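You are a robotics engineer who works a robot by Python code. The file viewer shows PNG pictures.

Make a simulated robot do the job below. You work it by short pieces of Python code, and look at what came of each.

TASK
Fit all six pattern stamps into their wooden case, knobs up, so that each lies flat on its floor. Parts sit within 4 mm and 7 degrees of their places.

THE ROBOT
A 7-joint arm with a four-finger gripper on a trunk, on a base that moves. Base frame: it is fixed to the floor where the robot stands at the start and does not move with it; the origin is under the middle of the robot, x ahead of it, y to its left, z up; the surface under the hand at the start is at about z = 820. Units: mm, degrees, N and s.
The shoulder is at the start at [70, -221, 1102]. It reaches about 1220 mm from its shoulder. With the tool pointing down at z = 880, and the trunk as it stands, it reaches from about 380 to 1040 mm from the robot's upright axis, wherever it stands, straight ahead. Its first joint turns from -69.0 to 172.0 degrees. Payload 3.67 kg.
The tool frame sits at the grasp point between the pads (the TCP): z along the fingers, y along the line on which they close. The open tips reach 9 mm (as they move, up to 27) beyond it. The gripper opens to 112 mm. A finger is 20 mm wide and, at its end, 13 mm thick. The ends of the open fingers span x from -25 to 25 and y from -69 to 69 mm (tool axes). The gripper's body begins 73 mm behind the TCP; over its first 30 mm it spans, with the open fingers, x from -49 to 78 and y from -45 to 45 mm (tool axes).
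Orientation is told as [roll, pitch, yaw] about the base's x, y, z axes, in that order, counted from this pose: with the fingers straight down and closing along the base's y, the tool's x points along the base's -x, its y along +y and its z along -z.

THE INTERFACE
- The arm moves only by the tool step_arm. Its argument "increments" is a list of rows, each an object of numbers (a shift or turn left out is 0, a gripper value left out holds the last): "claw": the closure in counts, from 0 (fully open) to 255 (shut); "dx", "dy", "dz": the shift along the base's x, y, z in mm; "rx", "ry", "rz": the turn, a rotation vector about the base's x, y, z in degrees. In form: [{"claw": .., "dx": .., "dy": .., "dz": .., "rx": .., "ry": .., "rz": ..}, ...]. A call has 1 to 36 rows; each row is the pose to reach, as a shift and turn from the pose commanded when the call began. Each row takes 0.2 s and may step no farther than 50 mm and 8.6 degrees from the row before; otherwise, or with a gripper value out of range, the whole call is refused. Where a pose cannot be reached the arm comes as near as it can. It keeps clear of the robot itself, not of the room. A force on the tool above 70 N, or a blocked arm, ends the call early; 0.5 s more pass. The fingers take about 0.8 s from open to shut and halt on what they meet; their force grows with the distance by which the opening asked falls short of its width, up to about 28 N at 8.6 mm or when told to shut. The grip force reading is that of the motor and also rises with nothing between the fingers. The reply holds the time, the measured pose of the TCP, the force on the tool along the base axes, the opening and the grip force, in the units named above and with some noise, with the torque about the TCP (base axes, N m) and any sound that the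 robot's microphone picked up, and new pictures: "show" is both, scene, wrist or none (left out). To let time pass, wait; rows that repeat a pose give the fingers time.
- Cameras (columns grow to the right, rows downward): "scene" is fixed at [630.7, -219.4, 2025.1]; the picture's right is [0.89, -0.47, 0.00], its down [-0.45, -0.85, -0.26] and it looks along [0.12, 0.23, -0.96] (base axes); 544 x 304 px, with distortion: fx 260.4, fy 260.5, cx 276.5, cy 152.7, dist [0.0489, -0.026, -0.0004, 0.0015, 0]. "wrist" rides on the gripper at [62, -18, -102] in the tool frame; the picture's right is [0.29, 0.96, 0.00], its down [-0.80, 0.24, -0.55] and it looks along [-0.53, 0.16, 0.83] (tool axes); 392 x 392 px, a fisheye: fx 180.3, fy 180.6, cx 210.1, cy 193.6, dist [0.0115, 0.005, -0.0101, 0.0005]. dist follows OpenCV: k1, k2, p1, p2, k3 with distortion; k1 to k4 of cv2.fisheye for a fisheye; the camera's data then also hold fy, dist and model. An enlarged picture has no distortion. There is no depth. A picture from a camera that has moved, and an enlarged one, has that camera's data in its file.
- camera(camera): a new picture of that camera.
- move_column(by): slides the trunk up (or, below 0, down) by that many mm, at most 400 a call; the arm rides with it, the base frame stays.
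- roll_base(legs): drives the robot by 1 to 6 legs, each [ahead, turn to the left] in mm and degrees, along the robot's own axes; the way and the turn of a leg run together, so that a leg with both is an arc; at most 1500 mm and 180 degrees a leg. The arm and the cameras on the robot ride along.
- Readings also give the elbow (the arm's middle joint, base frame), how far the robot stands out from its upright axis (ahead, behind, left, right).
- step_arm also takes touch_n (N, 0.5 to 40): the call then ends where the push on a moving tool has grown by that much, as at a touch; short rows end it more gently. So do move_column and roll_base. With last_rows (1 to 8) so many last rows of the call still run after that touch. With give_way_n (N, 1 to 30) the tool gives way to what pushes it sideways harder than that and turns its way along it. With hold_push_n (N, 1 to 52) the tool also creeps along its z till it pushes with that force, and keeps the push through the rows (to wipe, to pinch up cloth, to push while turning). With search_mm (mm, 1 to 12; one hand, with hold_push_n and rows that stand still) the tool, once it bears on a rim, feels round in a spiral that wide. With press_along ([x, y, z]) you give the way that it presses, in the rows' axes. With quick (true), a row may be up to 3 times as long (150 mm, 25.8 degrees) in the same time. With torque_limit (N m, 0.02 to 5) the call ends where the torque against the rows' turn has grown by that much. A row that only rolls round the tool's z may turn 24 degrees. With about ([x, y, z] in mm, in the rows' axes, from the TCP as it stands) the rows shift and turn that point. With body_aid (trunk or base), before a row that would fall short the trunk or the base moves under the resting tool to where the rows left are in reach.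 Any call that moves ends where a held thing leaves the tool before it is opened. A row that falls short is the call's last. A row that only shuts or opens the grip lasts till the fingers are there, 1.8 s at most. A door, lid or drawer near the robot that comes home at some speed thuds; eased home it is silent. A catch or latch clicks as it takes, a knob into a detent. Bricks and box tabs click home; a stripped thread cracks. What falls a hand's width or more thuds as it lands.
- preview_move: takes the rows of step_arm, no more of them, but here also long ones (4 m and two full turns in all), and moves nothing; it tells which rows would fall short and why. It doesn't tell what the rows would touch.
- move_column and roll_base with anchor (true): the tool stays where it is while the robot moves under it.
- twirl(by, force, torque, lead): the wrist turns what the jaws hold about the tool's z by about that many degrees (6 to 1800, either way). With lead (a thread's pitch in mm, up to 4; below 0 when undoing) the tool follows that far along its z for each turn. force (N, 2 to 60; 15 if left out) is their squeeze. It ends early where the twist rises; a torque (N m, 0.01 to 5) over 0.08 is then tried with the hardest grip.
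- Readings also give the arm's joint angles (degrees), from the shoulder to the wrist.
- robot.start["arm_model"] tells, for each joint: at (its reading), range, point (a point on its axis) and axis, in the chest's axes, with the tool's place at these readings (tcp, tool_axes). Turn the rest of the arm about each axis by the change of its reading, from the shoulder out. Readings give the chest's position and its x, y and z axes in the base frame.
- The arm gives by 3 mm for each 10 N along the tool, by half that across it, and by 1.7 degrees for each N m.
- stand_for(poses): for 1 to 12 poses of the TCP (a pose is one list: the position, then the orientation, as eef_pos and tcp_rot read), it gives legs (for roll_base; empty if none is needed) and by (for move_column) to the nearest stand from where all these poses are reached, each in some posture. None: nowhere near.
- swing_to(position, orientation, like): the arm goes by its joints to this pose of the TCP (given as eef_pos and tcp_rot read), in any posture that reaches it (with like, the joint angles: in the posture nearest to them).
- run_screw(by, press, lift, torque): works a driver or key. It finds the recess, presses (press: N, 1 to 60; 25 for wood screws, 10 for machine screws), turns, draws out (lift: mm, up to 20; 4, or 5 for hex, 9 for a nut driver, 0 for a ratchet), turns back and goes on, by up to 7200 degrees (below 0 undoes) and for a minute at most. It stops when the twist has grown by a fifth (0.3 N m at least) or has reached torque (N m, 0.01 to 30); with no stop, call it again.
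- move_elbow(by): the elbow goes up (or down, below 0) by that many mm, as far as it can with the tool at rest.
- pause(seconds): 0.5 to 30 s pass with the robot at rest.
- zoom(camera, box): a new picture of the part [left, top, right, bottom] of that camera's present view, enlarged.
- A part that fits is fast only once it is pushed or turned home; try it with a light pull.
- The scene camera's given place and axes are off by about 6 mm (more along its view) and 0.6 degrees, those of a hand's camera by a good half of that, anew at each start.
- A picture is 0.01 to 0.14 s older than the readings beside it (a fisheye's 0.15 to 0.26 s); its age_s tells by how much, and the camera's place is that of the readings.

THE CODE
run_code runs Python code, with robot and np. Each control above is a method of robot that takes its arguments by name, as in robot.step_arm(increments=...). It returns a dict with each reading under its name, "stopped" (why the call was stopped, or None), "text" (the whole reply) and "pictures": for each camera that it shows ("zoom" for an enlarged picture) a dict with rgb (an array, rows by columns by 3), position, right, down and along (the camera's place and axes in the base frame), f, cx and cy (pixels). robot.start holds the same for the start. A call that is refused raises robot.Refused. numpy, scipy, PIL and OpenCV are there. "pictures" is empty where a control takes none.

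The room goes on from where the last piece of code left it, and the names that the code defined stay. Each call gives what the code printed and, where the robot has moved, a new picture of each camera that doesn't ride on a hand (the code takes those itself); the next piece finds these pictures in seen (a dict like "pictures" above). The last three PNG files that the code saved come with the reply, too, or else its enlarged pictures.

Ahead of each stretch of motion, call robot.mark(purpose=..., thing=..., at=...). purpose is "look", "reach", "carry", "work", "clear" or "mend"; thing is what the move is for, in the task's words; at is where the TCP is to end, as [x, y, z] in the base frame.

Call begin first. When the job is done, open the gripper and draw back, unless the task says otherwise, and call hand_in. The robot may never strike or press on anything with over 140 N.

Request:
begin()

```text
The code runs in /workdir/runs/start0.
t: 0.0
eef_pos: [625.3, -112.4, 1135.0]
tcp_rot: [0.1, 0.0, 0.0]
contact_force: [-0.2, 0.0, -0.3]
ft_torque: [0.02, 0.0, 0.02]
width: 112.1
grasp_force: 0.0
joint angles: [166.0, 3.7, 15.5, 112.0, -8.6, -55.7, 19.2]
elbow: [227.5, -245.2, 1596.5]
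trunk travel left (down, up): [-550.0, 290.0]
robot x, y, heading: [-3.3, -1.8, 0.3]
stands out: [690.0, 280.0, 300.0, 316.0]
chest position: [-0.4, -0.5, 1102.6]
chest axes: [[1.0, 0.0, -0.0001], [0.0, 1.0, 0.0002], [0.0001, -0.0002, 1.0]]
at 0 s; pictures: scene
```

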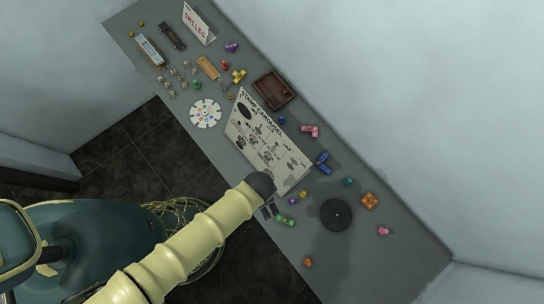

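```python
from PIL import Image
import cv2, json
print(robot.start.keys())
print(robot.start['arm_model'])
def save(p,name,scale=1):
    im=Image.fromarray(p['rgb'])
    if scale!=1: im=im.resize((int(im.width*scale),int(im.height*scale)),Image.LANCZOS)
    im.save(name)
r=robot.zoom(camera='scene',box=[180,20,330,170]); z1=r['pictures']['zoom']; print({k:v for k,v in z1.items() if k!='rgb'}, z1['rgb'].shape)
save(z1,'z1.png')
r=robot.zoom(camera='scene',box=[260,110,410,280]); z2=r['pictures']['zoom']; save(z2,'z2.png')
r=robot.camera(camera='wrist'); w0=r['pictures']['wrist']; save(w0,'w0.png',2); print({k:v for k,v in w0.items() if k!='rgb'})
```

```text
dict_keys(['stopped', 'text', 't', 'eef_pos', 'tcp_rot', 'contact_force', 'ft_torque', 'width', 'grasp_force', 'joint angles', 'elbow', 'trunk travel left (down, up)', 'robot x, y, heading', 'stands out', 'chest position', 'chest axes', 'pictures', 'arm_model'])
{'at': [166.0, 3.65, 15.53, 112.0, -8.65, -55.69, 19.16], 'range': [[-66.0, 170.0], [-23.0, 147.0], [-147.0, 147.0], [2.0, 144.0], [-164.0, 164.0], [-115.0, 115.0], [-172.0, 172.0]], 'point': [[69.9, -135.9, 0.1], [69.9, -221.2, 0.1], [107.5, -231.1, 151.2], [229.7, -244.4, 495.8], [370.6, -201.2, 439.1], [625.2, -112.6, 255.2], [625.2, -112.6, 200.2]], 'axis': [[0.0, -1.0, 0.0002], [0.9703, -0.0001, -0.2418], [0.2413, -0.0634, 0.9684], [-0.245, 0.9616, 0.1241], [0.7802, 0.2715, -0.5635], [0.3288, -0.9444, 0.0002], [0.0003, -0.0001, -1.0]], 'slides': [False, False, False, False, False, False, False], 'tcp': [625.3, -112.6, 33.7], 'tool_axes': [[-1.0, -0.0006, -0.0003], [-0.0006, 1.0, -0.0001], [0.0003, -0.0001, -1.0]]}
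{'position': array([ 630.7, -219.4, 2025.1]), 'right': array([ 0.885 , -0.4655,  0.    ]), 'down': array([-0.4493, -0.8541, -0.2622]), 'along': array([ 0.1221,  0.2321, -0.965 ]), 'f': 538.8, 'cx': 316.1, 'cy': 271.3, 'age_s': 0.086} (307, 544, 3)
{'position': array([ 565.3, -131.7, 1237.5]), 'right': array([-0.2886,  0.9574,  0.    ]), 'down': array([0.7969, 0.2403, 0.5543]), 'along': array([ 0.5307,  0.16  , -0.8323]), 'f': 180.3, 'cx': 210.1, 'cy': 193.6, 'fy': 180.6, 'dist': array([ 0.0115,  0.005 , -0.0101,  0.0005]), 'model': 'fisheye', 'age_s': 0.187}
at 0 s; pictures: z1.png, z2.png, w0.png
```

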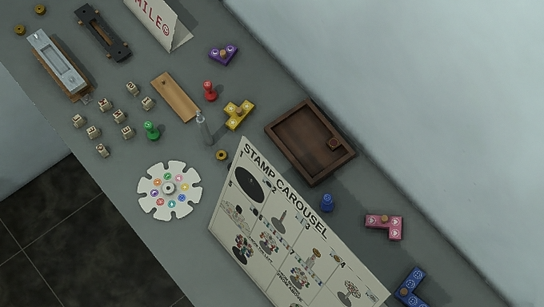

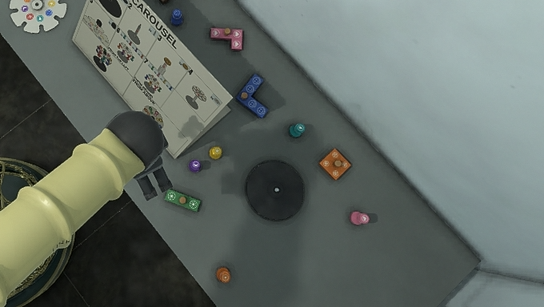

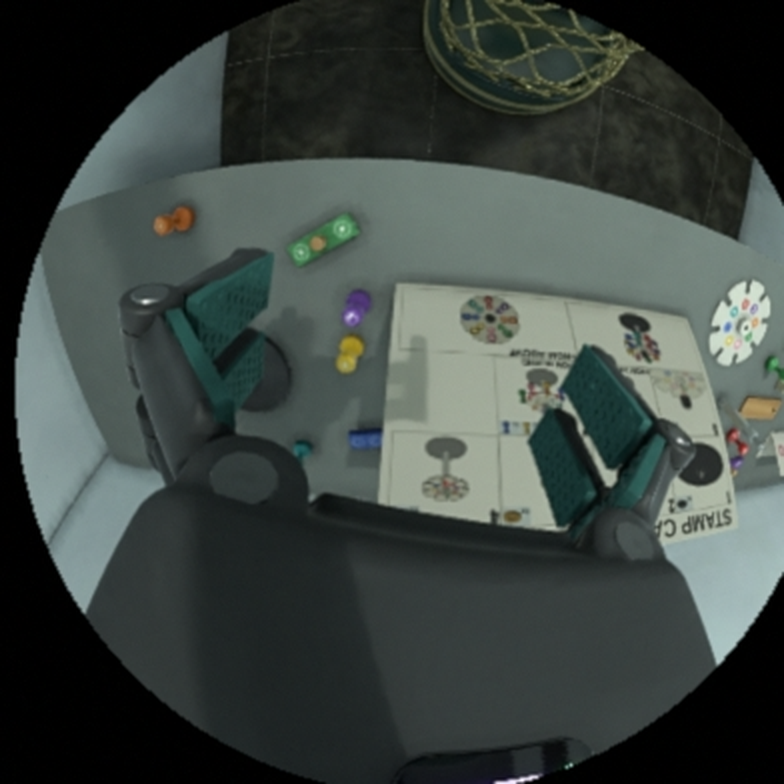

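```python
def zm(cx,cy,w=90,cam='scene'):
    h=w*304/544 if cam=='scene' else w
    r=robot.zoom(camera=cam,box=[cx-w/2,cy-h/2,cx+w/2,cy+h/2]); return r['pictures']['zoom']
Z={}
Z['case']=zm(272,90); Z['yp']=zm(236,63); Z['pb']=zm(318,147); Z['or']=zm(365,205); Z['gr']=zm(288,212)
for k in ['case','yp','pb']:
    save(Z[k],f'z_{k}.png',2); print(k,{a:v for a,v in Z[k].items() if a!='rgb'})
```

```text
case {'position': array([ 630.7, -219.4, 2025.1]), 'right': array([ 0.885 , -0.4655,  0.    ]), 'down': array([-0.4493, -0.8541, -0.2622]), 'along': array([ 0.1221,  0.2321, -0.965 ]), 'f': 1577.3, 'cx': 299.3, 'cy': 531.3, 'age_s': 0.086}
yp {'position': array([ 630.7, -219.4, 2025.1]), 'right': array([ 0.885 , -0.4655,  0.    ]), 'down': array([-0.4493, -0.8541, -0.2622]), 'along': array([ 0.1221,  0.2321, -0.965 ]), 'f': 1584.4, 'cx': 516.9, 'cy': 694.8, 'age_s': 0.086}
pb {'position': array([ 630.7, -219.4, 2025.1]), 'right': array([ 0.885 , -0.4655,  0.    ]), 'down': array([-0.4493, -0.8541, -0.2622]), 'along': array([ 0.1221,  0.2321, -0.965 ]), 'f': 1584.4, 'cx': 21.1, 'cy': 188.0, 'age_s': 0.086}
at 0 s; pictures: z_case.png, z_yp.png, z_pb.png
```

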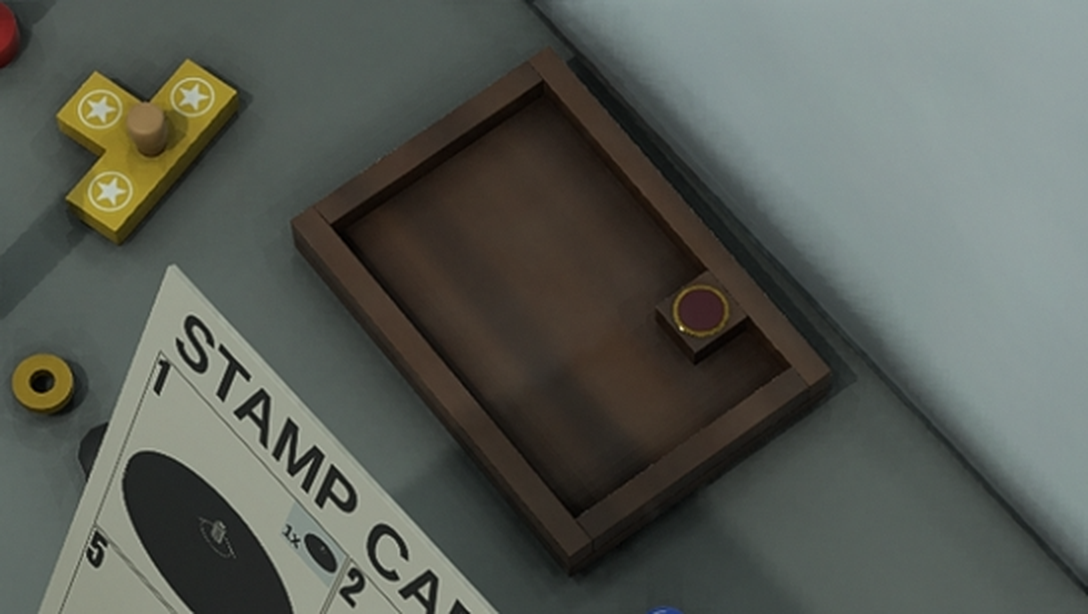

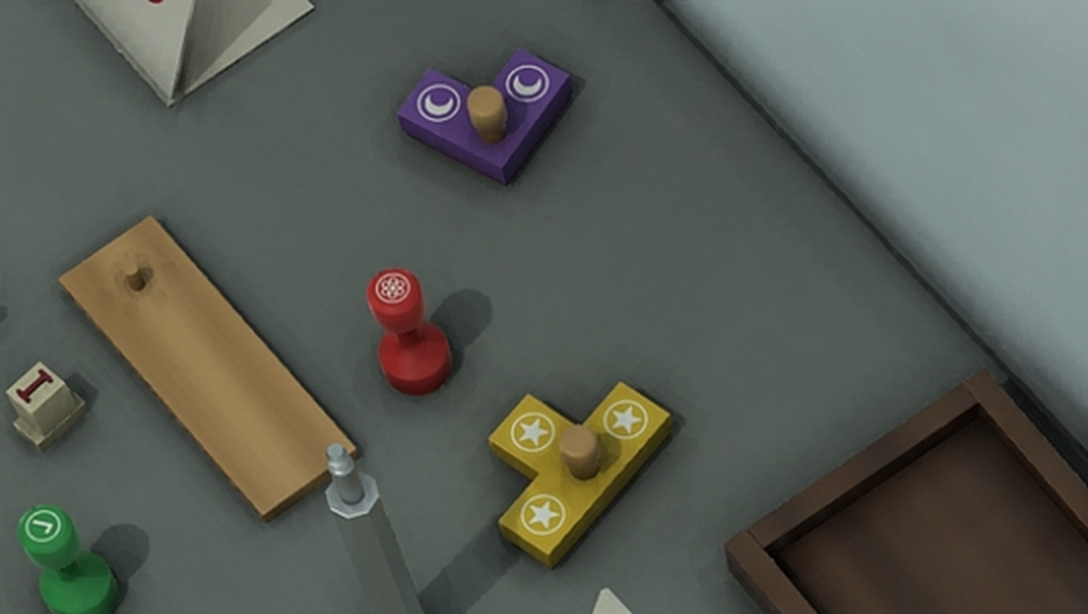

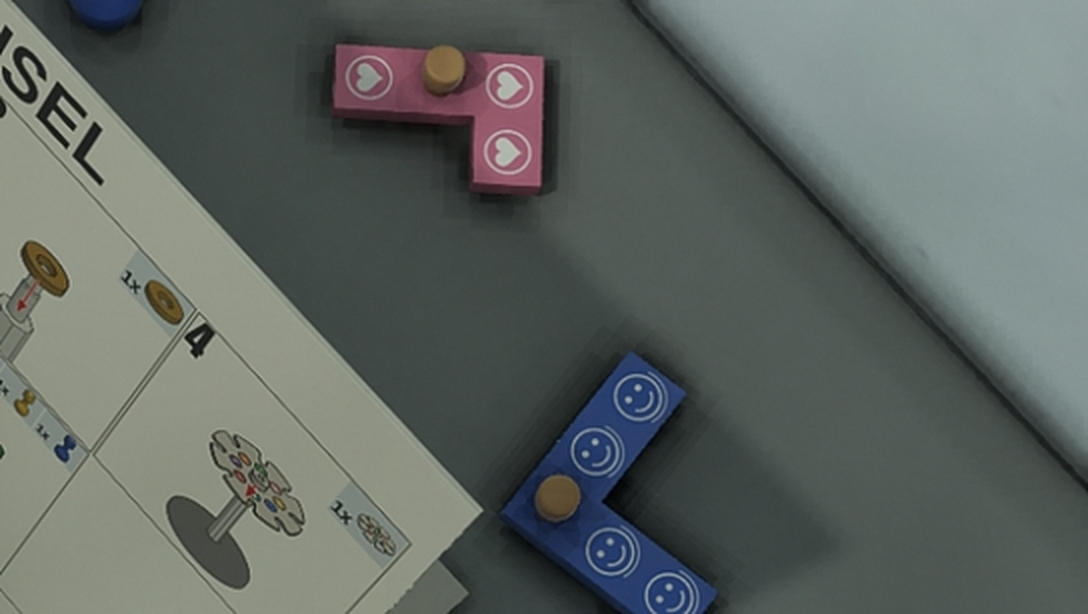

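```python
Z['bl']=zm(322,165)
for k in ['or','gr','bl']:
    save(Z[k],f'z_{k}.png',2); print(k,{a:v for a,v in Z[k].items() if a!='rgb'})
```

```text
or {'position': array([ 630.7, -219.4, 2025.1]), 'right': array([ 0.885 , -0.4655,  0.    ]), 'down': array([-0.4493, -0.8541, -0.2622]), 'along': array([ 0.1221,  0.2321, -0.965 ]), 'f': 1597.2, 'cx': -264.6, 'cy': -164.9, 'age_s': 0.086}
gr {'position': array([ 630.7, -219.4, 2025.1]), 'right': array([ 0.885 , -0.4655,  0.    ]), 'down': array([-0.4493, -0.8541, -0.2622]), 'along': array([ 0.1221,  0.2321, -0.965 ]), 'f': 1578.7, 'cx': 203.0, 'cy': -204.3, 'age_s': 0.086}
bl {'position': array([ 630.7, -219.4, 2025.1]), 'right': array([ 0.885 , -0.4655,  0.    ]), 'down': array([-0.4493, -0.8541, -0.2622]), 'along': array([ 0.1221,  0.2321, -0.965 ]), 'f': 1584.4, 'cx': -3.1, 'cy': 78.7, 'age_s': 0.086}
at 0 s; pictures: z_or.png, z_gr.png, z_bl.png
```

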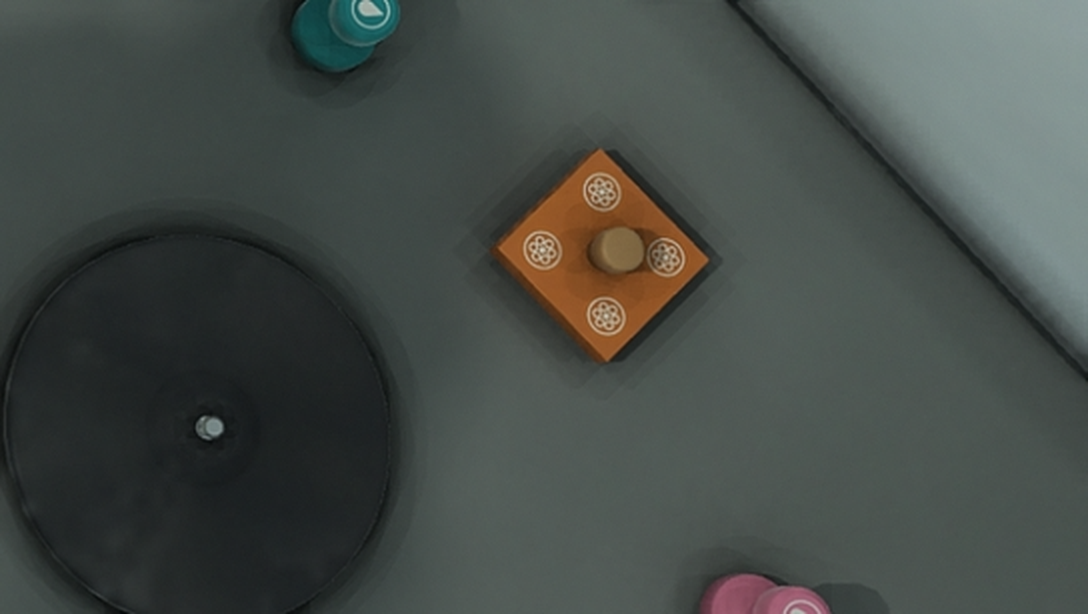

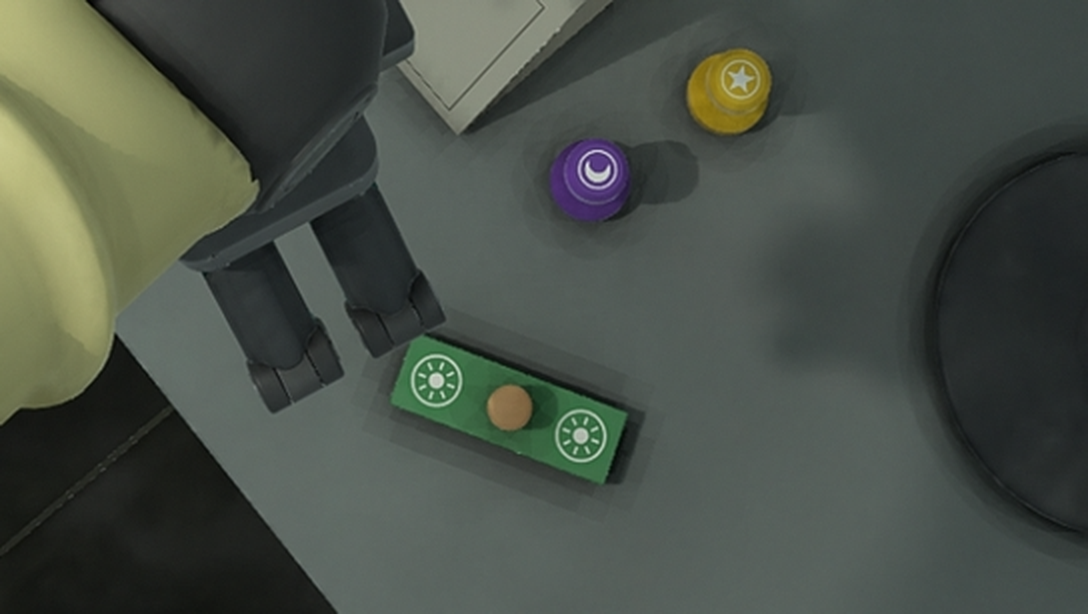

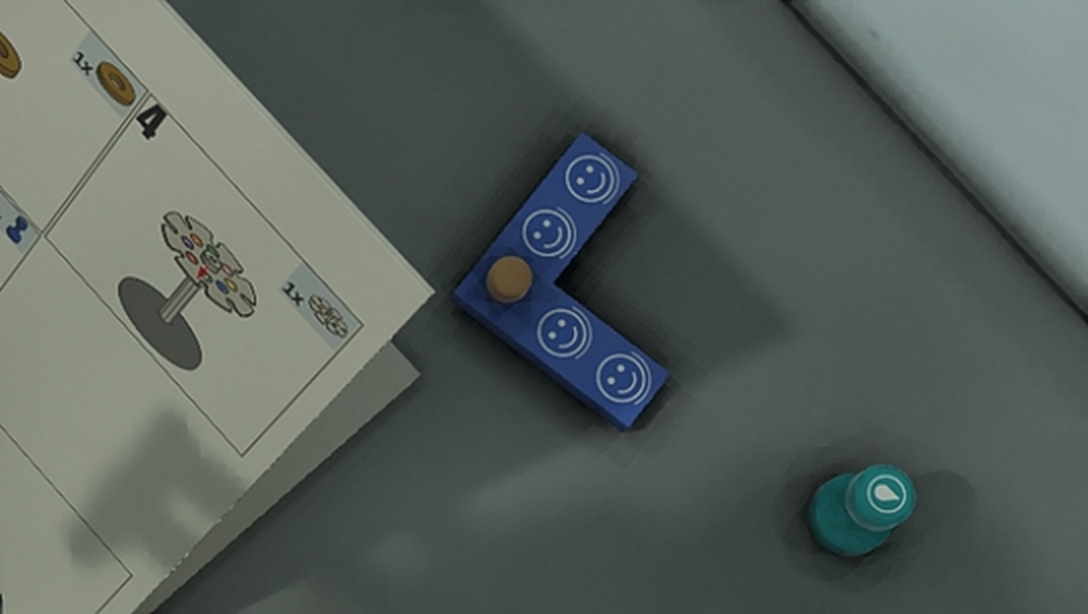

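```python
def ray(p,u,v):
    if p.get('model')=='fisheye':
        K=np.array([[p['f'],0,p['cx']],[0,p['fy'],p['cy']],[0,0,1.]])
        x,y=(u-p['cx'])/p['f'],(v-p['cy'])/p['fy']; td=np.hypot(x,y); th=td; k=p['dist']
        for _ in range(20): th=td/(1+k[0]*th**2+k[1]*th**4+k[2]*th**6+k[3]*th**8)
        d=np.array([x/td*np.sin(th),y/td*np.sin(th),np.cos(th)])
    elif 'dist' in p:
        K=np.array([[p['f'],0,p['cx']],[0,p['fy'],p['cy']],[0,0,1.]])
        q=cv2.undistortPoints(np.array([[[u,v]]],float),K,np.array(p['dist'],float))[0,0]; d=np.array([q[0],q[1],1])
    else: d=np.array([(u-p['cx'])/p['f'],(v-p['cy'])/p['f'],1])
    return d[0]*p['right']+d[1]*p['down']+d[2]*p['along']
def bp(p,u,v,z):
    d=ray(p,u,v); t=(z-p['position'][2])/d[2]; return p['position']+t*d
def bp2(p,u,v,z): return bp(p,(u+.5)/2-.5,(v+.5)/2-.5,z)
def proj(p,P):
    P=np.atleast_2d(np.array(P,float))-p['position']
    x,y,z=P@p['right'],P@p['down'],P@p['along']
    if p.get('model')=='fisheye':
        r=np.hypot(x,y); th=np.arctan2(r,z); k=p['dist']; td=th*(1+k[0]*th**2+k[1]*th**4+k[2]*th**6+k[3]*th**8)
        return np.c_[p['cx']+p['f']*td*x/r,p['cy']+p['fy']*td*y/r]
    if 'dist' in p:
        k=p['dist']; a,b=x/z,y/z; r2=a*a+b*b; s=1+k[0]*r2+k[1]*r2**2+k[4]*r2**3
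        return np.c_[p['cx']+p['f']*(a*s+2*k[2]*a*b+k[3]*(r2+2*a*a)),p['cy']+p['fy']*(b*s+k[2]*(r2+2*b*b)+2*k[3]*a*b)]
    return np.c_[p['cx']+p['f']*x/z,p['cy']+p['f']*y/z]
np.set_printoptions(precision=1,suppress=True)
def show(k,pts,z):
    P=np.array([bp2(Z[k],u,v,z) for u,v in pts]); print(k,z); 
    for i,q in enumerate(P):
        d=P[(i+1)%len(P)]-q; print('  ',q[:2],'len %.1f ang %.1f'%(np.hypot(*d[:2]),np.degrees(np.arctan2(d[1],d[0]))))
    return P
show('case',[(292,222),(550,46),(832,372),(570,561)],842)
show('case',[(329,224),(545,80),(792,365),(575,519)],842)
show('case',[(656,308),(708,270),(748,315),(695,352)],842)
show('yp',[(622,382),(671,414),(550,555),(499,522),(531,480),(489,440),(528,393),(580,428)],836)
show('yp',[(522,48),(571,73),(505,168),(398,113),(430,68),(487,96)],836)
show('pb',[(336,44),(544,57),(541,186),(472,182),(474,116),(334,108)],836)
show('bl',[(584,132),(638,174),(554,283),(670,373),(628,427),(455,291)],836)
show('or',[(600,149),(709,259),(607,361),(497,248)],836)
show('gr',[(415,335),(628,412),(604,484),(390,402)],836)
# knob tops
for k,u,v in [('yp',578,441),('yp',485,101),('pb',444,65),('bl',509,278),('or',620,249),('gr',510,408)]:
    print(k,[bp2(Z[k],u,v,z)[:2] for z in (856,866,876)])
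def ortho(p,x0,x1,y0,y1,z,s):
    xs=np.arange(x1,x0,-1/s); ys=np.arange(y1,y0,-1/s)
    X,Y=np.meshgrid(xs,ys,indexing='ij')
    uv=proj(p,np.c_[X.ravel(),Y.ravel(),np.full(X.size,z)]).reshape(X.shape+(2,)).astype(np.float32)
    return cv2.remap(p['rgb'],uv[...,0],uv[...,1],cv2.INTER_CUBIC)
r=robot.zoom(camera='scene',box=[90,0,470,300]); zall=r['pictures']['zoom']
Image.fromarray(ortho(robot.start['pictures']['scene'],400,1200,-800,1200,820,0.7)).save('o.png')
```

```text
case 842
   [836.6 448.3] len 136.5 ang 10.1
   [970.9 472.2] len 192.7 ang -80.3
   [1003.4  282.3] len 137.2 ang -169.7
   [868.3 257.7] len 193.2 ang 99.5
case 842
   [849.9 440.2] len 113.1 ang 9.4
   [961.5 458.7] len 168.4 ang -80.2
   [990.3 292.8] len 113.2 ang -170.0
   [878.7 273.2] len 169.5 ang 99.8
case 842
   [952.8 342. ] len 28.0 ang 11.2
   [980.2 347.4] len 26.5 ang -79.4
   [985.1 321.4] len 27.9 ang -170.3
   [957.6 316.7] len 25.8 ang 100.7
yp 836
   [832.9 541.9] len 26.3 ang -63.6
   [844.6 518.3] len 82.6 ang -153.8
   [770.4 481.8] len 26.9 ang 117.2
   [758.1 505.8] len 23.5 ang 29.8
   [778.5 517.5] len 26.6 ang 106.6
   [770.9 543. ] len 27.4 ang 27.6
   [795.2 555.7] len 28.3 ang -64.2
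   [807.5 530.2] len 27.9 ang 24.6
yp 836
   [866.5 712.3] len 25.5 ang -58.0
   [880.  690.7] len 55.2 ang -146.8
   [833.8 660.5] len 55.4 ang 122.1
   [804.3 707.4] len 26.3 ang 33.1
   [826.4 721.8] len 29.4 ang -56.9
   [842.4 697.2] len 28.4 ang 32.1
pb 836
   [949.3 134. ] len 83.2 ang -31.6
   [1020.2   90.5] len 54.4 ang -121.4
   [991.8  44. ] len 27.3 ang 148.8
   [968.5  58.1] len 27.7 ang 58.6
   [983.   81.8] len 55.7 ang 148.8
   [935.3 110.6] len 27.2 ang 59.2
bl 836
   [989.4 -31.1] len 26.3 ang -67.8
   [999.4 -55.5] len 55.5 ang -156.3
   [948.5 -77.8] len 55.3 ang -67.3
   [ 969.9 -128.8] len 27.0 ang -157.1
   [ 945.  -139.3] len 82.9 ang 112.5
   [913.2 -62.8] len 82.5 ang 22.6
or 836
   [1065.9 -290.8] len 54.2 ang -75.7
   [1079.3 -343.3] len 54.9 ang -165.9
   [1026.  -356.7] len 54.7 ang 104.3
   [1012.5 -303.6] len 54.9 ang 13.6
gr 836
   [ 652.4 -184.8] len 82.3 ang -47.1
   [ 708.4 -245.2] len 26.9 ang -137.7
   [ 688.5 -263.3] len 82.8 ang 131.9
   [ 633.2 -201.7] len 25.5 ang 41.3
yp [array([801.1, 512.5]), array([799.7, 506.2]), array([798.2, 500. ])]
yp [array([837. , 679.9]), array([835.2, 672.2]), array([833.5, 664.5])]
pb [array([977.2, 100.6]), array([974.2,  97.9]), array([971.2,  95.2])]
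bl [array([929.1, -70.6]), array([926.5, -71.8]), array([924. , -73.1])]
or [array([1045.2, -323.2]), array([1041.7, -322.3]), array([1038.2, -321.4])]
gr [array([ 670.3, -223.8]), array([ 670. , -223.8]), array([ 669.6, -223.8])]
at 0 s; pictures: o.png
```

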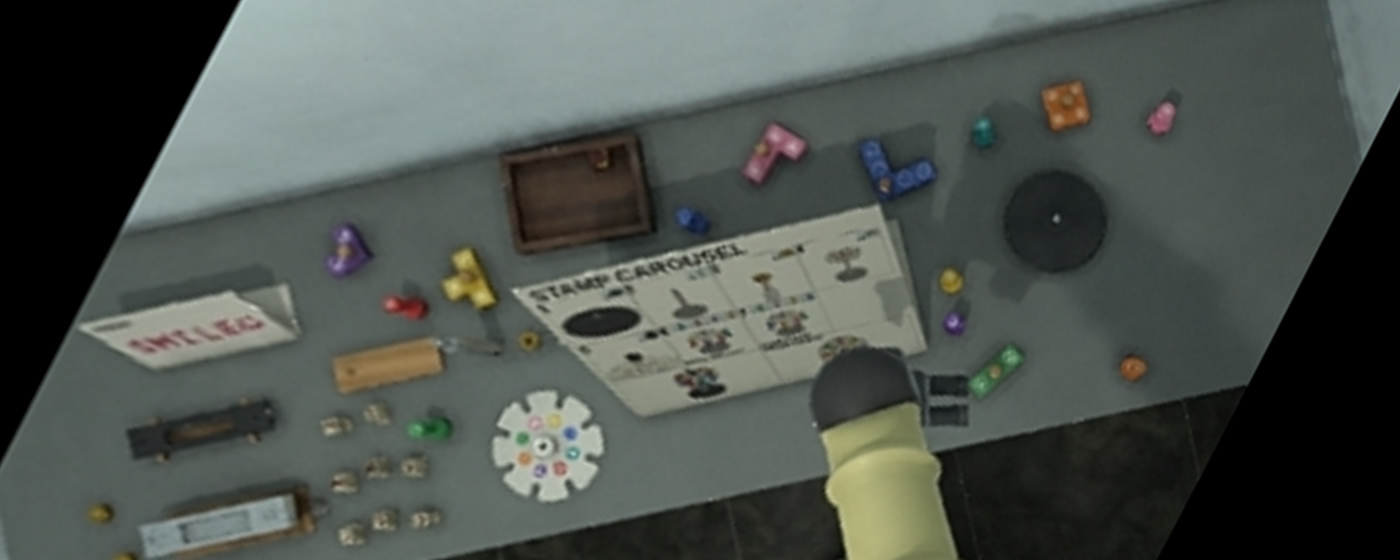

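```python
# piece shapes in own frame (a along angle th, b along th+90), knob at the origin cell
pieces={
 'yellow':dict(cells=[(-1,0),(0,0),(1,0),(0,1)],th=26.2),
 'purple':dict(cells=[(0,0),(1,0),(0,1)],th=32.6),
 'pink':dict(cells=[(-1,0),(0,0),(1,0),(1,-1)],th=-31.3),
 'blue':dict(cells=[(0,0),(1,0),(2,0),(0,1),(0,2)],th=-67.3),
 'orange':dict(cells=[(0,0),(1,0),(0,1),(1,1)],th=14.0),
 'green':dict(cells=[(-1,0),(0,0),(1,0)],th=-47.6)}
def rot(c,k):
    for _ in range(k%4): c=[(-b,a) for a,b in c]
    return c
free={(i,j) for i in range(4) for j in range(6)}-{(3,1)}
sols=[]
def solve(fr,left,cur):
    if not left: sols.append(dict(cur)); return
    t=min(fr)
    for n in left:
        seen_=set()
        for k in range(4):
            c=rot(pieces[n]['cells'],k)
            for a,b in c:
                o=(t[0]-a,t[1]-b); cs=frozenset((o[0]+x,o[1]+y) for x,y in c)
                if cs<=fr and cs not in seen_:
                    seen_.add(cs); solve(fr-cs,[m for m in left if m!=n],cur+[(n,(k,o,cs))])
solve(frozenset(free),list(pieces),[])
print(len(sols))
L=dict(yellow='Y',purple='V',pink='P',blue='B',orange='O',green='G')
for s in sols:
    g={(3,1):'#'}
    for n,(k,o,cs) in s.items():
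        for c in cs: g[c]=L[n].lower() if c!=o else L[n]
    print({n:(o,round((9.8+90*k-pieces[n]['th']+180)%360-180)) for n,(k,o,cs) in s.items()})
    for i in range(3,-1,-1): print(' '.join(g[(i,j)] for j in range(5,-1,-1)))
r=robot.zoom(camera='wrist',box=[40,100,200,260]); save(r['pictures']['zoom'],'wl.png',2); print(r['pictures']['zoom']['rgb'].shape)
r=robot.zoom(camera='wrist',box=[220,140,380,300]); save(r['pictures']['zoom'],'wr.png',2)
r=robot.zoom(camera='scene',box=[190,70,350,220]); Z['sign']=r['pictures']['zoom']; save(Z['sign'],'sign.png',2)
```

```text
1
{'purple': ((0, 1), -113), 'orange': ((0, 2), -4), 'pink': ((1, 4), -139), 'green': ((2, 0), 57), 'blue': ((3, 5), -103), 'yellow': ((2, 2), -106)}
B b b y # g
b p y Y y G
b P o o v g
p p o O V v
(392, 392, 3)
at 0 s; pictures: wl.png, wr.png, sign.png
```

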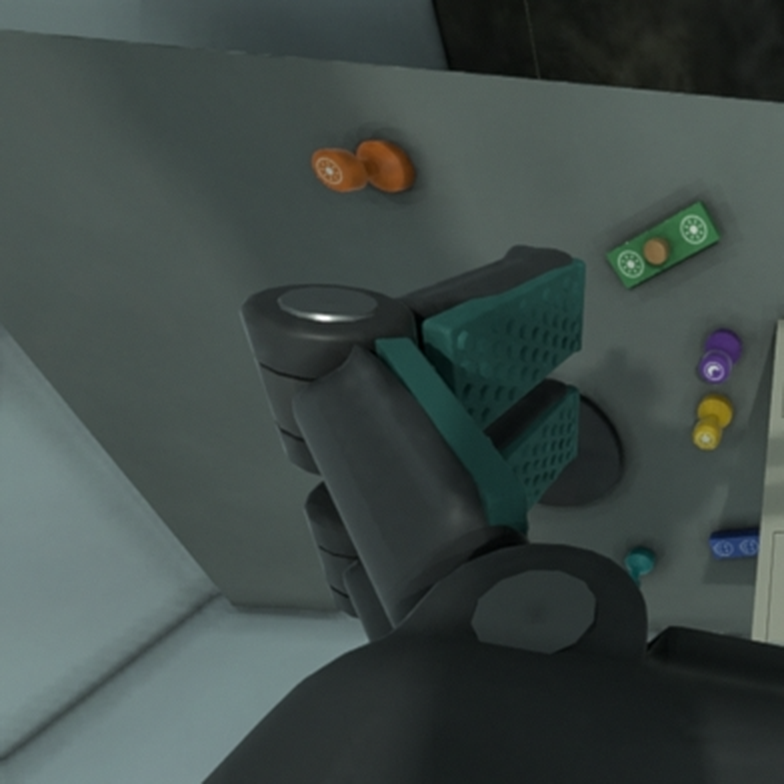

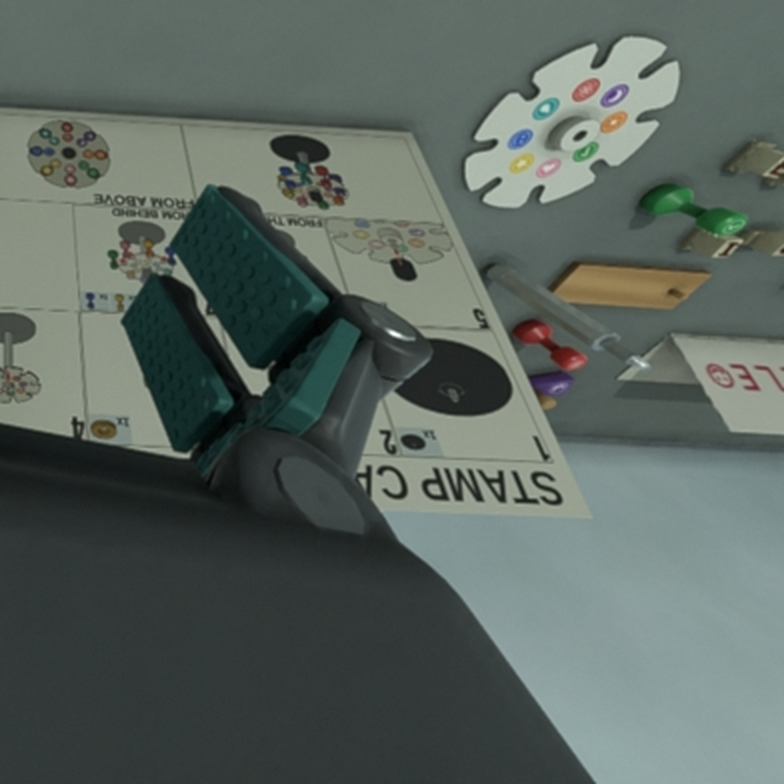

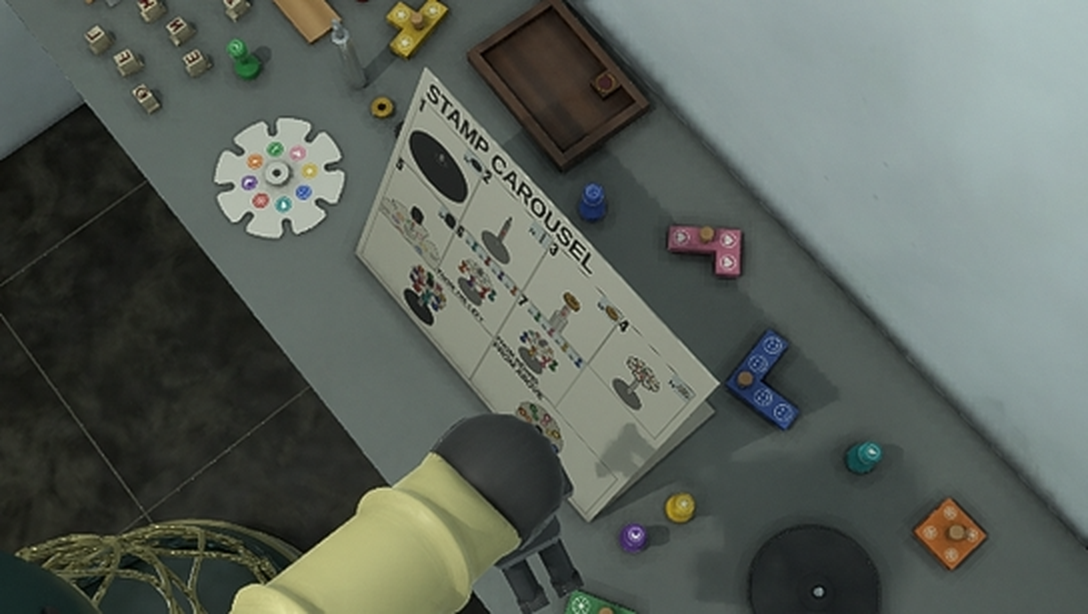

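```python
S=Z['sign']
A=bp2(S,356,252,820);B=bp2(S,589,521,820);C=bp2(S,715,412,820)
print(A,B,C,np.linalg.norm(A-B),np.degrees(np.arctan2(*(A-B)[1::-1])),np.linalg.norm(C-B))
for z in range(1000,1140,20):
    a=bp2(S,427,66,z);b=bp2(S,719,383,z);print(z,a,b,np.linalg.norm(a-b))
print('wall')
for k,u,v in [('case',530,0),('case',1088,590),('yp',660,0),('yp',990,360),('pb',630,0),('pb',1088,488),('or',733,0),('or',1088,375)]:
    print(k,bp2(Z[k],u,v,820))
def tri(obs):
    M=np.zeros((3,3));b=np.zeros(3)
    for p,u,v in obs:
        d=ray(p,u,v);d/=np.linalg.norm(d);Q=np.eye(3)-np.outer(d,d);M+=Q;b+=Q@p['position']
    X=np.linalg.solve(M,b)
    return X,[np.linalg.norm(np.cross(ray(p,u,v)/np.linalg.norm(ray(p,u,v)),X-p['position'])) for p,u,v in obs]
wr=robot.zoom(camera='wrist',box=[220,140,380,300])['pictures']['zoom']
wl=robot.zoom(camera='wrist',box=[40,100,200,260])['pictures']['zoom']
h=lambda u,v:((u+.5)/2-.5,(v+.5)/2-.5)
print('sign top left',tri([(S,*h(427,66)),(wr,*h(591,517))]))
print('sign bot left',tri([(S,*h(356,252)),(wr,*h(413,132))]))
print('sign bot right',tri([(S,*h(589,521)),(w0,*h(396,283))]))
print('post top',tri([(Z['yp'],*h(336,450)),(wr,*h(645,365))]))
print('green knob',tri([(Z['gr'],*h(510,408)),(wl,*h(655,252))]))
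print('green stamp',tri([(Z['yp'],*h(44,524)),(wr,*h(735,224))]))
print('orange', bp2(wl,330,170,875))
for u,v in [(607,254),(700,201),(719,241),(629,288)]: print(bp2(wl,u,v,836))
# heights from vertical edges
def hgt(k,top,bot,z0=820):
    P=bp2(Z[k],*bot,z0); zs=np.arange(z0,z0+80,.1)
    e=[np.linalg.norm(bp2(Z[k],*top,z)[:2]-P[:2]) for z in zs]; i=np.argmin(e); return zs[i]-z0,e[i]
print('yellow h',hgt('yp',(550,555),(553,569)),'purple',hgt('yp',(505,168),(507,185)),'case',hgt('case',(292,222),(296,247)),hgt('case',(570,561),(568,575)))
r=robot.zoom(camera='scene',box=[222,38,252,88]); Z['y6']=r['pictures']['zoom']; save(Z['y6'],'y6.png',2); print(Z['y6']['f'])
```

```text
[606.2 284.8 820. ] [ 702.9 -124.9  820. ] [888.6 -83.  820. ] 421.0228681582145 103.27768621573408 190.33606561646567
1000 [ 764.8  365.3 1000. ] [ 867.9  -80.  1000. ] 457.09764735937233
1020 [ 762.2  353.9 1020. ] [ 863.3  -82.7 1020. ] 448.1795389336701
1040 [ 759.6  342.5 1040. ] [ 858.6  -85.5 1040. ] 439.2614305079677
1060 [ 757.   331.1 1060. ] [ 854.   -88.2 1060. ] 430.34332208226544
1080 [ 754.3  319.7 1080. ] [ 849.4  -90.9 1080. ] 421.4252136565631
1100 [ 751.7  308.3 1100. ] [ 844.8  -93.6 1100. ] 412.5071052308608
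1120 [ 749.1  296.8 1120. ] [ 840.1  -96.3 1120. ] 403.58899680515844
wall
case [980.  509.4 820. ]
case [1055.9  155.6  820. ]
yp [935.1 718.9 820. ]
yp [981.1 487.8 820. ]
pb [1068.8   99.7  820. ]
pb [1123.3 -159.4  820. ]
or [1147.4 -267.8  820. ]
or [1185.6 -445.4  820. ]
sign top left (array([ 749.8,  319.8, 1083.5]), [np.float64(4.606332187544358), np.float64(4.606332187544428)])
sign bot left (array([601.7, 281.3, 830.6]), [np.float64(4.814578123927536), np.float64(4.814578123927501)])
sign bot right (array([ 704.5, -122.7,  793.8]), [np.float64(0.22175776185469526), np.float64(0.22175776185476434)])
post top (array([698.3, 487.1, 961.5]), [np.float64(4.963540772841862), np.float64(4.963540772841722)])
green knob (array([ 671.2, -224. ,  828.3]), [np.float64(0.036857836877185864), np.float64(0.03685783687694866)])
green stamp (array([584.8, 564.6, 879.7]), [np.float64(5.297922690862706), np.float64(5.297922690862776)])
orange [ 669.4 -411.1  875. ]
[ 680.8 -256.2  836. ]
[ 626.3 -196.1  836. ]
[ 648.1 -178.3  836. ]
[ 700.9 -238.2  836. ]
yellow h (np.float64(11.30000000000257), np.float64(0.4053997090272271)) purple (np.float64(11.400000000002592), np.float64(0.9860841397141613)) case (np.float64(20.40000000000464), np.float64(0.21810607932546625)) (np.float64(13.90000000000316), np.float64(0.9501407890800017))
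1626.1
at 0 s; pictures: y6.png
```

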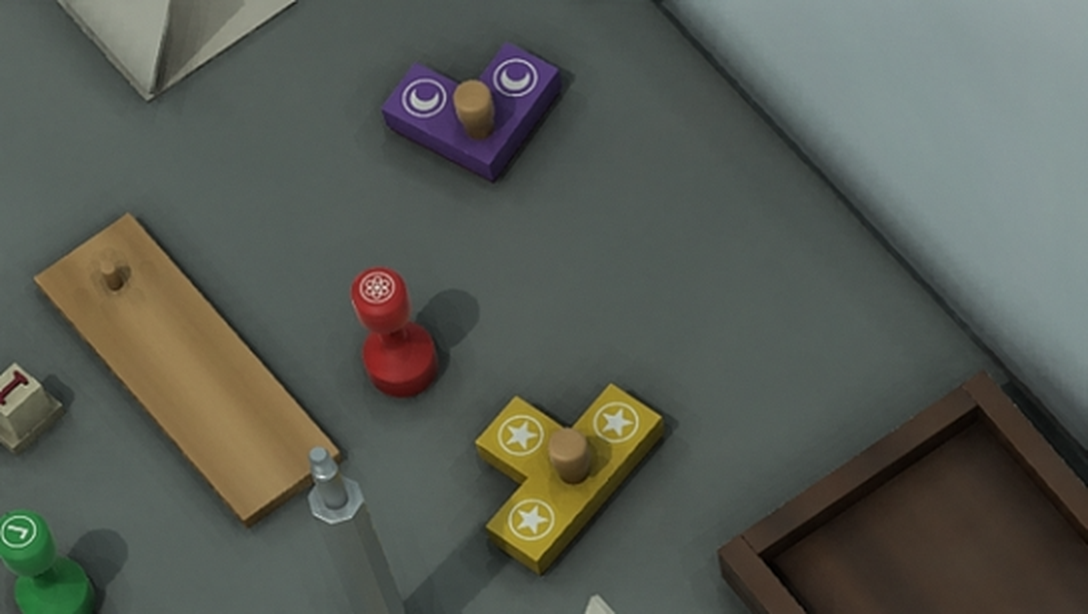

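```python
from scipy.spatial.transform import Rotation as Rot
from scipy.optimize import least_squares
AM=robot.start['arm_model']; q0=np.array(AM['at']); PT=np.array(AM['point']); AX=np.array(AM['axis']); RG=np.array(AM['range'])
R0=np.diag([-1.,1,-1])
def Rz(a): return Rot.from_euler('z',a,degrees=True).as_matrix()
def Rtool(rpy): return Rot.from_euler('xyz',rpy,degrees=True).as_matrix()@R0
def fk(q):
    R=np.eye(3);t=np.zeros(3);pts=[];axs=[]
    for i in range(7):
        pts.append(R@PT[i]+t); axs.append(R@AX[i])
        Ri=Rot.from_rotvec(AX[i]/np.linalg.norm(AX[i])*np.radians(q[i]-q0[i])).as_matrix()
        t=t+R@(PT[i]-Ri@PT[i]); R=R@Ri
    return R@np.array(AM['tcp'])+t,R@np.array(AM['tool_axes']).T,np.array(pts),np.array(axs)
def ikstep(q,p,R):
    q=q.copy()
    for it in range(60):
        pc,Rc,pts,axs=fk(q)
        e=np.r_[(p-pc)/300,Rot.from_matrix(R@Rc.T).as_rotvec()]
        if np.linalg.norm(e)<1e-4: break
        J=np.vstack([np.cross(axs,pc-pts).T/300,axs.T])
        W=np.ones(7)
        for _ in range(3):
            dq=W*((J*W).T@np.linalg.solve((J*W)@(J*W).T+1e-4*np.eye(6),e))
            qn=q+np.degrees(dq); bad=(qn<RG[:,0])|(qn>RG[:,1])
            if not bad.any(): break
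            W[bad]=0
        q=np.clip(q+np.degrees(dq)*min(1,0.2/np.abs(dq).max()),RG[:,0],RG[:,1])
    return q,np.linalg.norm(e)
SGa,SGb=np.array([754.3,319.7,1082]),np.array([849.4,-90.9,1082])
def segd(a,b,c,d):
    s=np.linspace(0,1,60)[:,None]; P=a+s*(b-a); u=d-c; t=np.clip((P-c)@u/(u@u),0,1)[:,None]
    return np.linalg.norm(P-(c+t*u),axis=1).min()
nW=np.array([np.cos(np.radians(12.1)),np.sin(np.radians(12.1)),0]); sW=np.array([-nW[1],nW[0],0])
for u,v in [(75,88),(480,614),(290,375)]: q=bp2(S,u,v,820); print('edge',q,q@nW)
for u,v in [(220,165),(400,158),(600,186)]: q=bp2(w0,u,v,820); print('edge w',q,q@nW)
tg=[('blue',(933,-86,862),115),('b pl',(935,439,868),12),('pink',(975,98,862),95),('p pl',(899,405,868),-44),('yel',(800,507,862),80),('y pl',(936,354,868),-26),('green',(670,-224,862),-45),('g pl',(946,299,868),12),('purple',(835,672,862),80),('v pl',(886,317,868),-33),('or',(1042,-322,862),-4),('o pl',(893,361,868),-8)]
def sim(c,hd,dz):
    Rc=Rz(hd); ch=np.array([c[0],c[1],1102.6+dz]); q=q0.copy()
    p,R,_,_=fk(q); cur=Rc@p+ch; yaw=hd
    for n,P,y in tg:
        P=np.array(P,float); wps=[(np.r_[cur[:2],max(cur[2],1100)],yaw),(np.r_[P[:2],1100],y),(P,y)]
        mx=0
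        for w,yy in wps:
            for s in np.linspace(0,1,9)[1:]:
                q,e=ikstep(q,Rc.T@(cur+s*(w-cur)-ch),Rc.T@Rz(yaw+s*(yy-yaw))@R0); mx=max(mx,e)
            cur=w;yaw=yy
        pts=fk(q)[2]@Rc.T+ch
        print('  %-7s'%n,q.round(0),'elb',pts[3].round(0),'clear %.0f'%segd(pts[3],pts[5],SGa,SGb),'err %.3f'%mx)
for L_,th,dz in [(175,42,200),(175,42,0)]:
    Rr=L_/np.radians(th); c=(Rr*np.sin(np.radians(th)),Rr*(1-np.cos(np.radians(th)))); print(L_,th,dz,c); sim(c,th,dz)
print(robot.stand_for(poses=[list(map(float,P))+[0,0,y] for n,P,y in tg])['text'])
print(robot.preview_move(increments=[dict(dx=300,dy=40,dz=0,rz=60),dict(dx=300,dy=40,dz=-270,rz=115)]))
```

```text
edge [387.3 644.5 820. ] 513.7532128032597
edge [ 550.7 -158.3  820. ] 505.2599163973248
edge [475.7 183.4 820. ] 503.53758220399715
edge w [ 597.9 -369.3  820. ] 507.23706706106077
edge w [ 553.3 -158.6  820. ] 507.7891178687094
edge w [499.  68. 820.] 502.2159797644929
175 42 200 (np.float64(159.74316536413426), np.float64(61.31965602600624))
  blue    [138.  45. -25. 113. -52. -14. -72.] elb [ 810. -163. 1543.] clear 81 err 0.000
  b pl    [114.  -8. -11.  85.  25. -32.  11.] elb [ 681.  315. 1479.] clear 180 err 0.000
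  pink    [125.  28. -11. 104. -21. -17. -63.] elb [ 822.   18. 1533.] clear 155 err 0.000
  p pl    [115. -16. -19.  93.  49. -32.  48.] elb [ 624.  356. 1481.] clear 145 err 0.000
  yel     [117. -11.   3.  92.   6. -25. -33.] elb [ 644.  332. 1504.] clear 175 err 0.000
  y pl    [115.  -8. -18.  94.  43. -30.  29.] elb [ 674.  315. 1491.] clear 158 err 0.000
  green   [143.  48. -53. 140. -23.  19.  43.] elb [ 792. -213. 1549.] clear 218 err 0.162
  g pl    [119.  11.  -4.  97.  -5. -22.  23.] elb [ 771.  178. 1521.] clear 169 err 0.092
  purple  [104.  -7.  17.  62. -22. -45. -11.] elb [ 689.  337. 1397.] clear 242 err 0.000
  v pl    [121.   3.  -6. 103.  13. -18.  57.] elb [ 724.  235. 1535.] clear 121 err 0.000
  or      [148.  61. -40.  89. -28. -29.   3.] elb [ 781. -302. 1487.] clear 279 err 0.000
  o pl    [119.   3.  -2.  98.   1. -21.  46.] elb [ 730.  236. 1525.] clear 136 err 0.000
175 42 0 (np.float64(159.74316536413426), np.float64(61.31965602600624))
  blue    [ 144.  107.   44.  119.  -99. -103.  -56.] elb [ 657. -468.  984.] clear 66 err 0.284
  b pl    [ 83.  44.  98.  90. -95. -94.  76.] elb [ 879.  -38. 1061.] clear 46 err 0.000
  pink    [ 79.  80. 100. 110. -92. -90. -23.] elb [ 792. -347. 1085.] clear 44 err 0.000
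  p pl    [ 84.  48.  96.  98. -94. -93. 136.] elb [ 880.  -75. 1069.] clear 35 err 0.000
  yel     [ 82.  36.  99.  97. -96. -95.  23.] elb [ 870.   32. 1044.] clear 61 err 0.000
  y pl    [ 83.  53.  98.  99. -94. -93. 113.] elb [ 876. -123. 1067.] clear 33 err 0.000
  green   [ 123.  140.   76.  143.  -96. -115.   93.] elb [ 369. -533.  891.] clear 211 err 0.092
  g pl    [ 78.  59. 105. 102. -95. -95.  73.] elb [ 865. -174. 1048.] clear 40 err 0.092
  purple  [ 83.  17. 100.  68. -99. -95.  12.] elb [ 814.  192. 1047.] clear 46 err 0.000
  v pl    [ 77.  57. 104. 108. -95. -96. 125.] elb [ 867. -162. 1044.] clear 37 err 0.000
  or      [ 84. 108.  92.  95. -88. -86.  32.] elb [ 603. -517. 1118.] clear 289 err 0.000
  o pl    [ 77.  52. 106. 103. -97. -97. 100.] elb [ 873. -117. 1034.] clear 51 err 0.000
legs: [[0.0, 45.0], [318.2, 0.0], [0.0, -30.0]]
by: 0.0
{'stopped': None, 'text': 'every row is in reach', 'every row is in reach': '', 'pictures': {}}
at 0 s; pictures: scene
```

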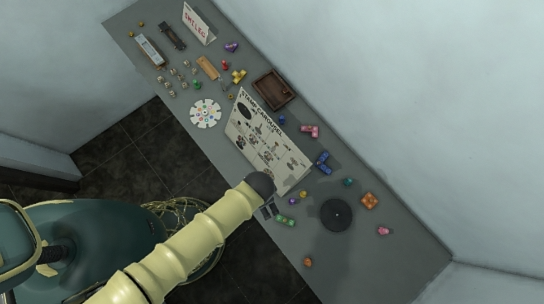

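```python
from scipy.spatial.transform import Slerp
from scipy.ndimage import gaussian_filter1d
ST=dict(p=np.array(robot.start['eef_pos'],float),R=Rtool([0,0,0]),claw=0,r=robot.start)
def brief(r):
    ST['r']=r
    print('t',r.get('t'),'pos',r['eef_pos'],'rot',r['tcp_rot'],'F',r['contact_force'],'T',r['ft_torque'],'w',r['width'],'g',r['grasp_force'],'| stop',r['stopped'])
    print('   q',r['joint angles'],'elb',r['elbow'],'cmd',ST['p'].round(2))
def plan(wps,v=42,w=7.8,rnd=25,claw=None,cl=(0.1,0.8),acc=18):
    # wps: list of (pos, rpy); rounded polyline with eased speed
    P=[ST['p']]+[np.array(p,float) for p,_ in wps]
    Rs=Rot.from_matrix([ST['R']]+[Rtool(o) for _,o in wps])
    seg=[max(np.linalg.norm(P[i+1]-P[i])/v,np.degrees((Rs[i+1]*Rs[i].inv()).magnitude())/w,1e-3) for i in range(len(P)-1)]
    T=np.r_[0,np.cumsum(seg)]; n=2000; t=np.linspace(0,T[-1],n)
    X=np.array([np.interp(t,T,np.array(P)[:,k]) for k in range(3)]).T
    RV=(Slerp(T,Rs)(np.clip(t,0,T[-1]))*Rs[0].inv()).as_rotvec()
    if len(wps)>1 and rnd>0:
        sg=rnd/v/T[-1]*n; pad=min(n-1,int(4*sg)+1)
        sm=lambda A:gaussian_filter1d(np.vstack([2*A[0]-A[pad:0:-1],A,2*A[-1]-A[-2:-pad-2:-1]]),sg,axis=0)[pad:-pad]
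        X=sm(X);RV=sm(RV)
    ta=min(v/acc,np.sqrt(T[-1]*v/acc)); N=max(1,int(np.ceil(T[-1]+ta))); ta=min(ta,N/2)
    tt=np.linspace(0,N,N*50+1); vel=np.clip(np.minimum(tt,N-tt)/ta,0,1); s=np.r_[0,np.cumsum((vel[1:]+vel[:-1])/2)]; s=s/s[-1]*(n-1)
    rows=[]
    for k in range(1,N+1):
        i=int(round(s[k*50])); d=X[i]-P[0]; rv=np.degrees(RV[i])
        row=dict(dx=d[0],dy=d[1],dz=d[2],rx=rv[0],ry=rv[1],rz=rv[2])
        if claw is not None:
            f=np.clip((k/N-cl[0])/(cl[1]-cl[0]),0,1); row['claw']=int(round(ST['claw']+f*(claw-ST['claw'])))
        rows.append({a:(round(float(b),3) if a!='claw' else b) for a,b in row.items()})
    return rows
def run(rows,**kw):
    r=robot.step_arm(increments=rows,**kw); l=rows[-1]
    if r['stopped'] is None:
        ST['p']=ST['p']+np.array([l.get(k,0) for k in('dx','dy','dz')])
        ST['R']=Rot.from_rotvec(np.radians([l.get(k,0) for k in('rx','ry','rz')])).as_matrix()@ST['R']
    else:
        ST['p']=np.array(r['eef_pos'],float); ST['R']=Rtool(r['tcp_rot'])
    for x in rows:
        if 'claw' in x: ST['claw']=x['claw']
    brief(r); return r
def go(wps,v=42,w=7.8,rnd=25,claw=None,cl=(0.1,0.8),acc=18,**kw):
    return run(plan(wps,v,w,rnd,claw,cl,acc),**kw)
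robot.mark(purpose='reach',thing='blue pattern stamp',at=[933,-86,862])
r=robot.move_column(by=250,anchor=True); print(r['text'])
rows=plan([((925,-95,1140),(0,0,113))],claw=170); print(len(rows)); print(robot.preview_move(increments=rows)['text'])
```

```text
t: 4.2
eef_pos: [625.4, -112.8, 1134.6]
tcp_rot: [0.1, 0.0, 0.0]
contact_force: [0.7, 0.7, 0.0]
ft_torque: [0.0, -0.01, 0.0]
width: 112.1
grasp_force: 0.1
joint angles: [146.7, -1.6, 12.1, 119.8, -11.3, -27.8, 21.1]
elbow: [387.3, -202.0, 1766.7]
trunk travel left (down, up): [-800.0, 40.0]
robot x, y, heading: [-3.3, -1.8, 0.3]
stands out: [693.0, 280.0, 300.0, 300.0]
chest position: [0.2, -0.3, 1350.1]
chest axes: [[1.0, 0.0, -0.0001], [0.0, 1.0, 0.0002], [0.0001, -0.0002, 1.0]]
17
every row is in reach
at 4 s; pictures: scene
```

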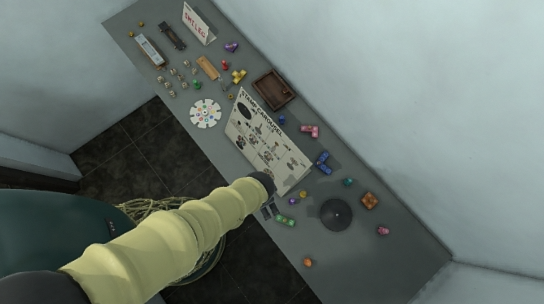

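```python
def pose(r): return np.array(r['eef_pos'],float),Rtool(r['tcp_rot'])
def wz(box,name=None,sc=2):
    r=robot.zoom(camera='wrist',box=box); p=r['pictures']['zoom']
    if name: save(p,name,sc)
    return p
def wc(name=None):
    r=robot.camera(camera='wrist'); p=r['pictures']['wrist']; p['r']={k:v for k,v in r.items() if k!='pictures'}
    if name: save(p,name,2)
    return p
V0=dict(full=wc(),green=wz([130,88,196,154]),sr=wz([165,110,231,176]),blue=wz([150,185,216,251]),wheel=wz([330,125,392,191]))
print(V0['full']['r'].keys())
r=go([((935,-90,1150),(0,0,113))],claw=170)
w1=wc('w1.png')
```

```text
dict_keys(['stopped', 'text', 'taken'])
t 8.2 pos [933.7, -89.3, 1149.0] rot [0.0, 0.2, 112.8] F [-0.6, -0.9, 0.2] T [0.01, 0.0, 0.01] w 36.7 g 0.1 | stop None
   q [116.6, 11.0, 37.0, 67.0, -42.6, -64.1, -81.3] elb [540.2, -297.4, 1556.6] cmd [ 935.  -90. 1150.]
at 8 s; pictures: scene, w1.png
```

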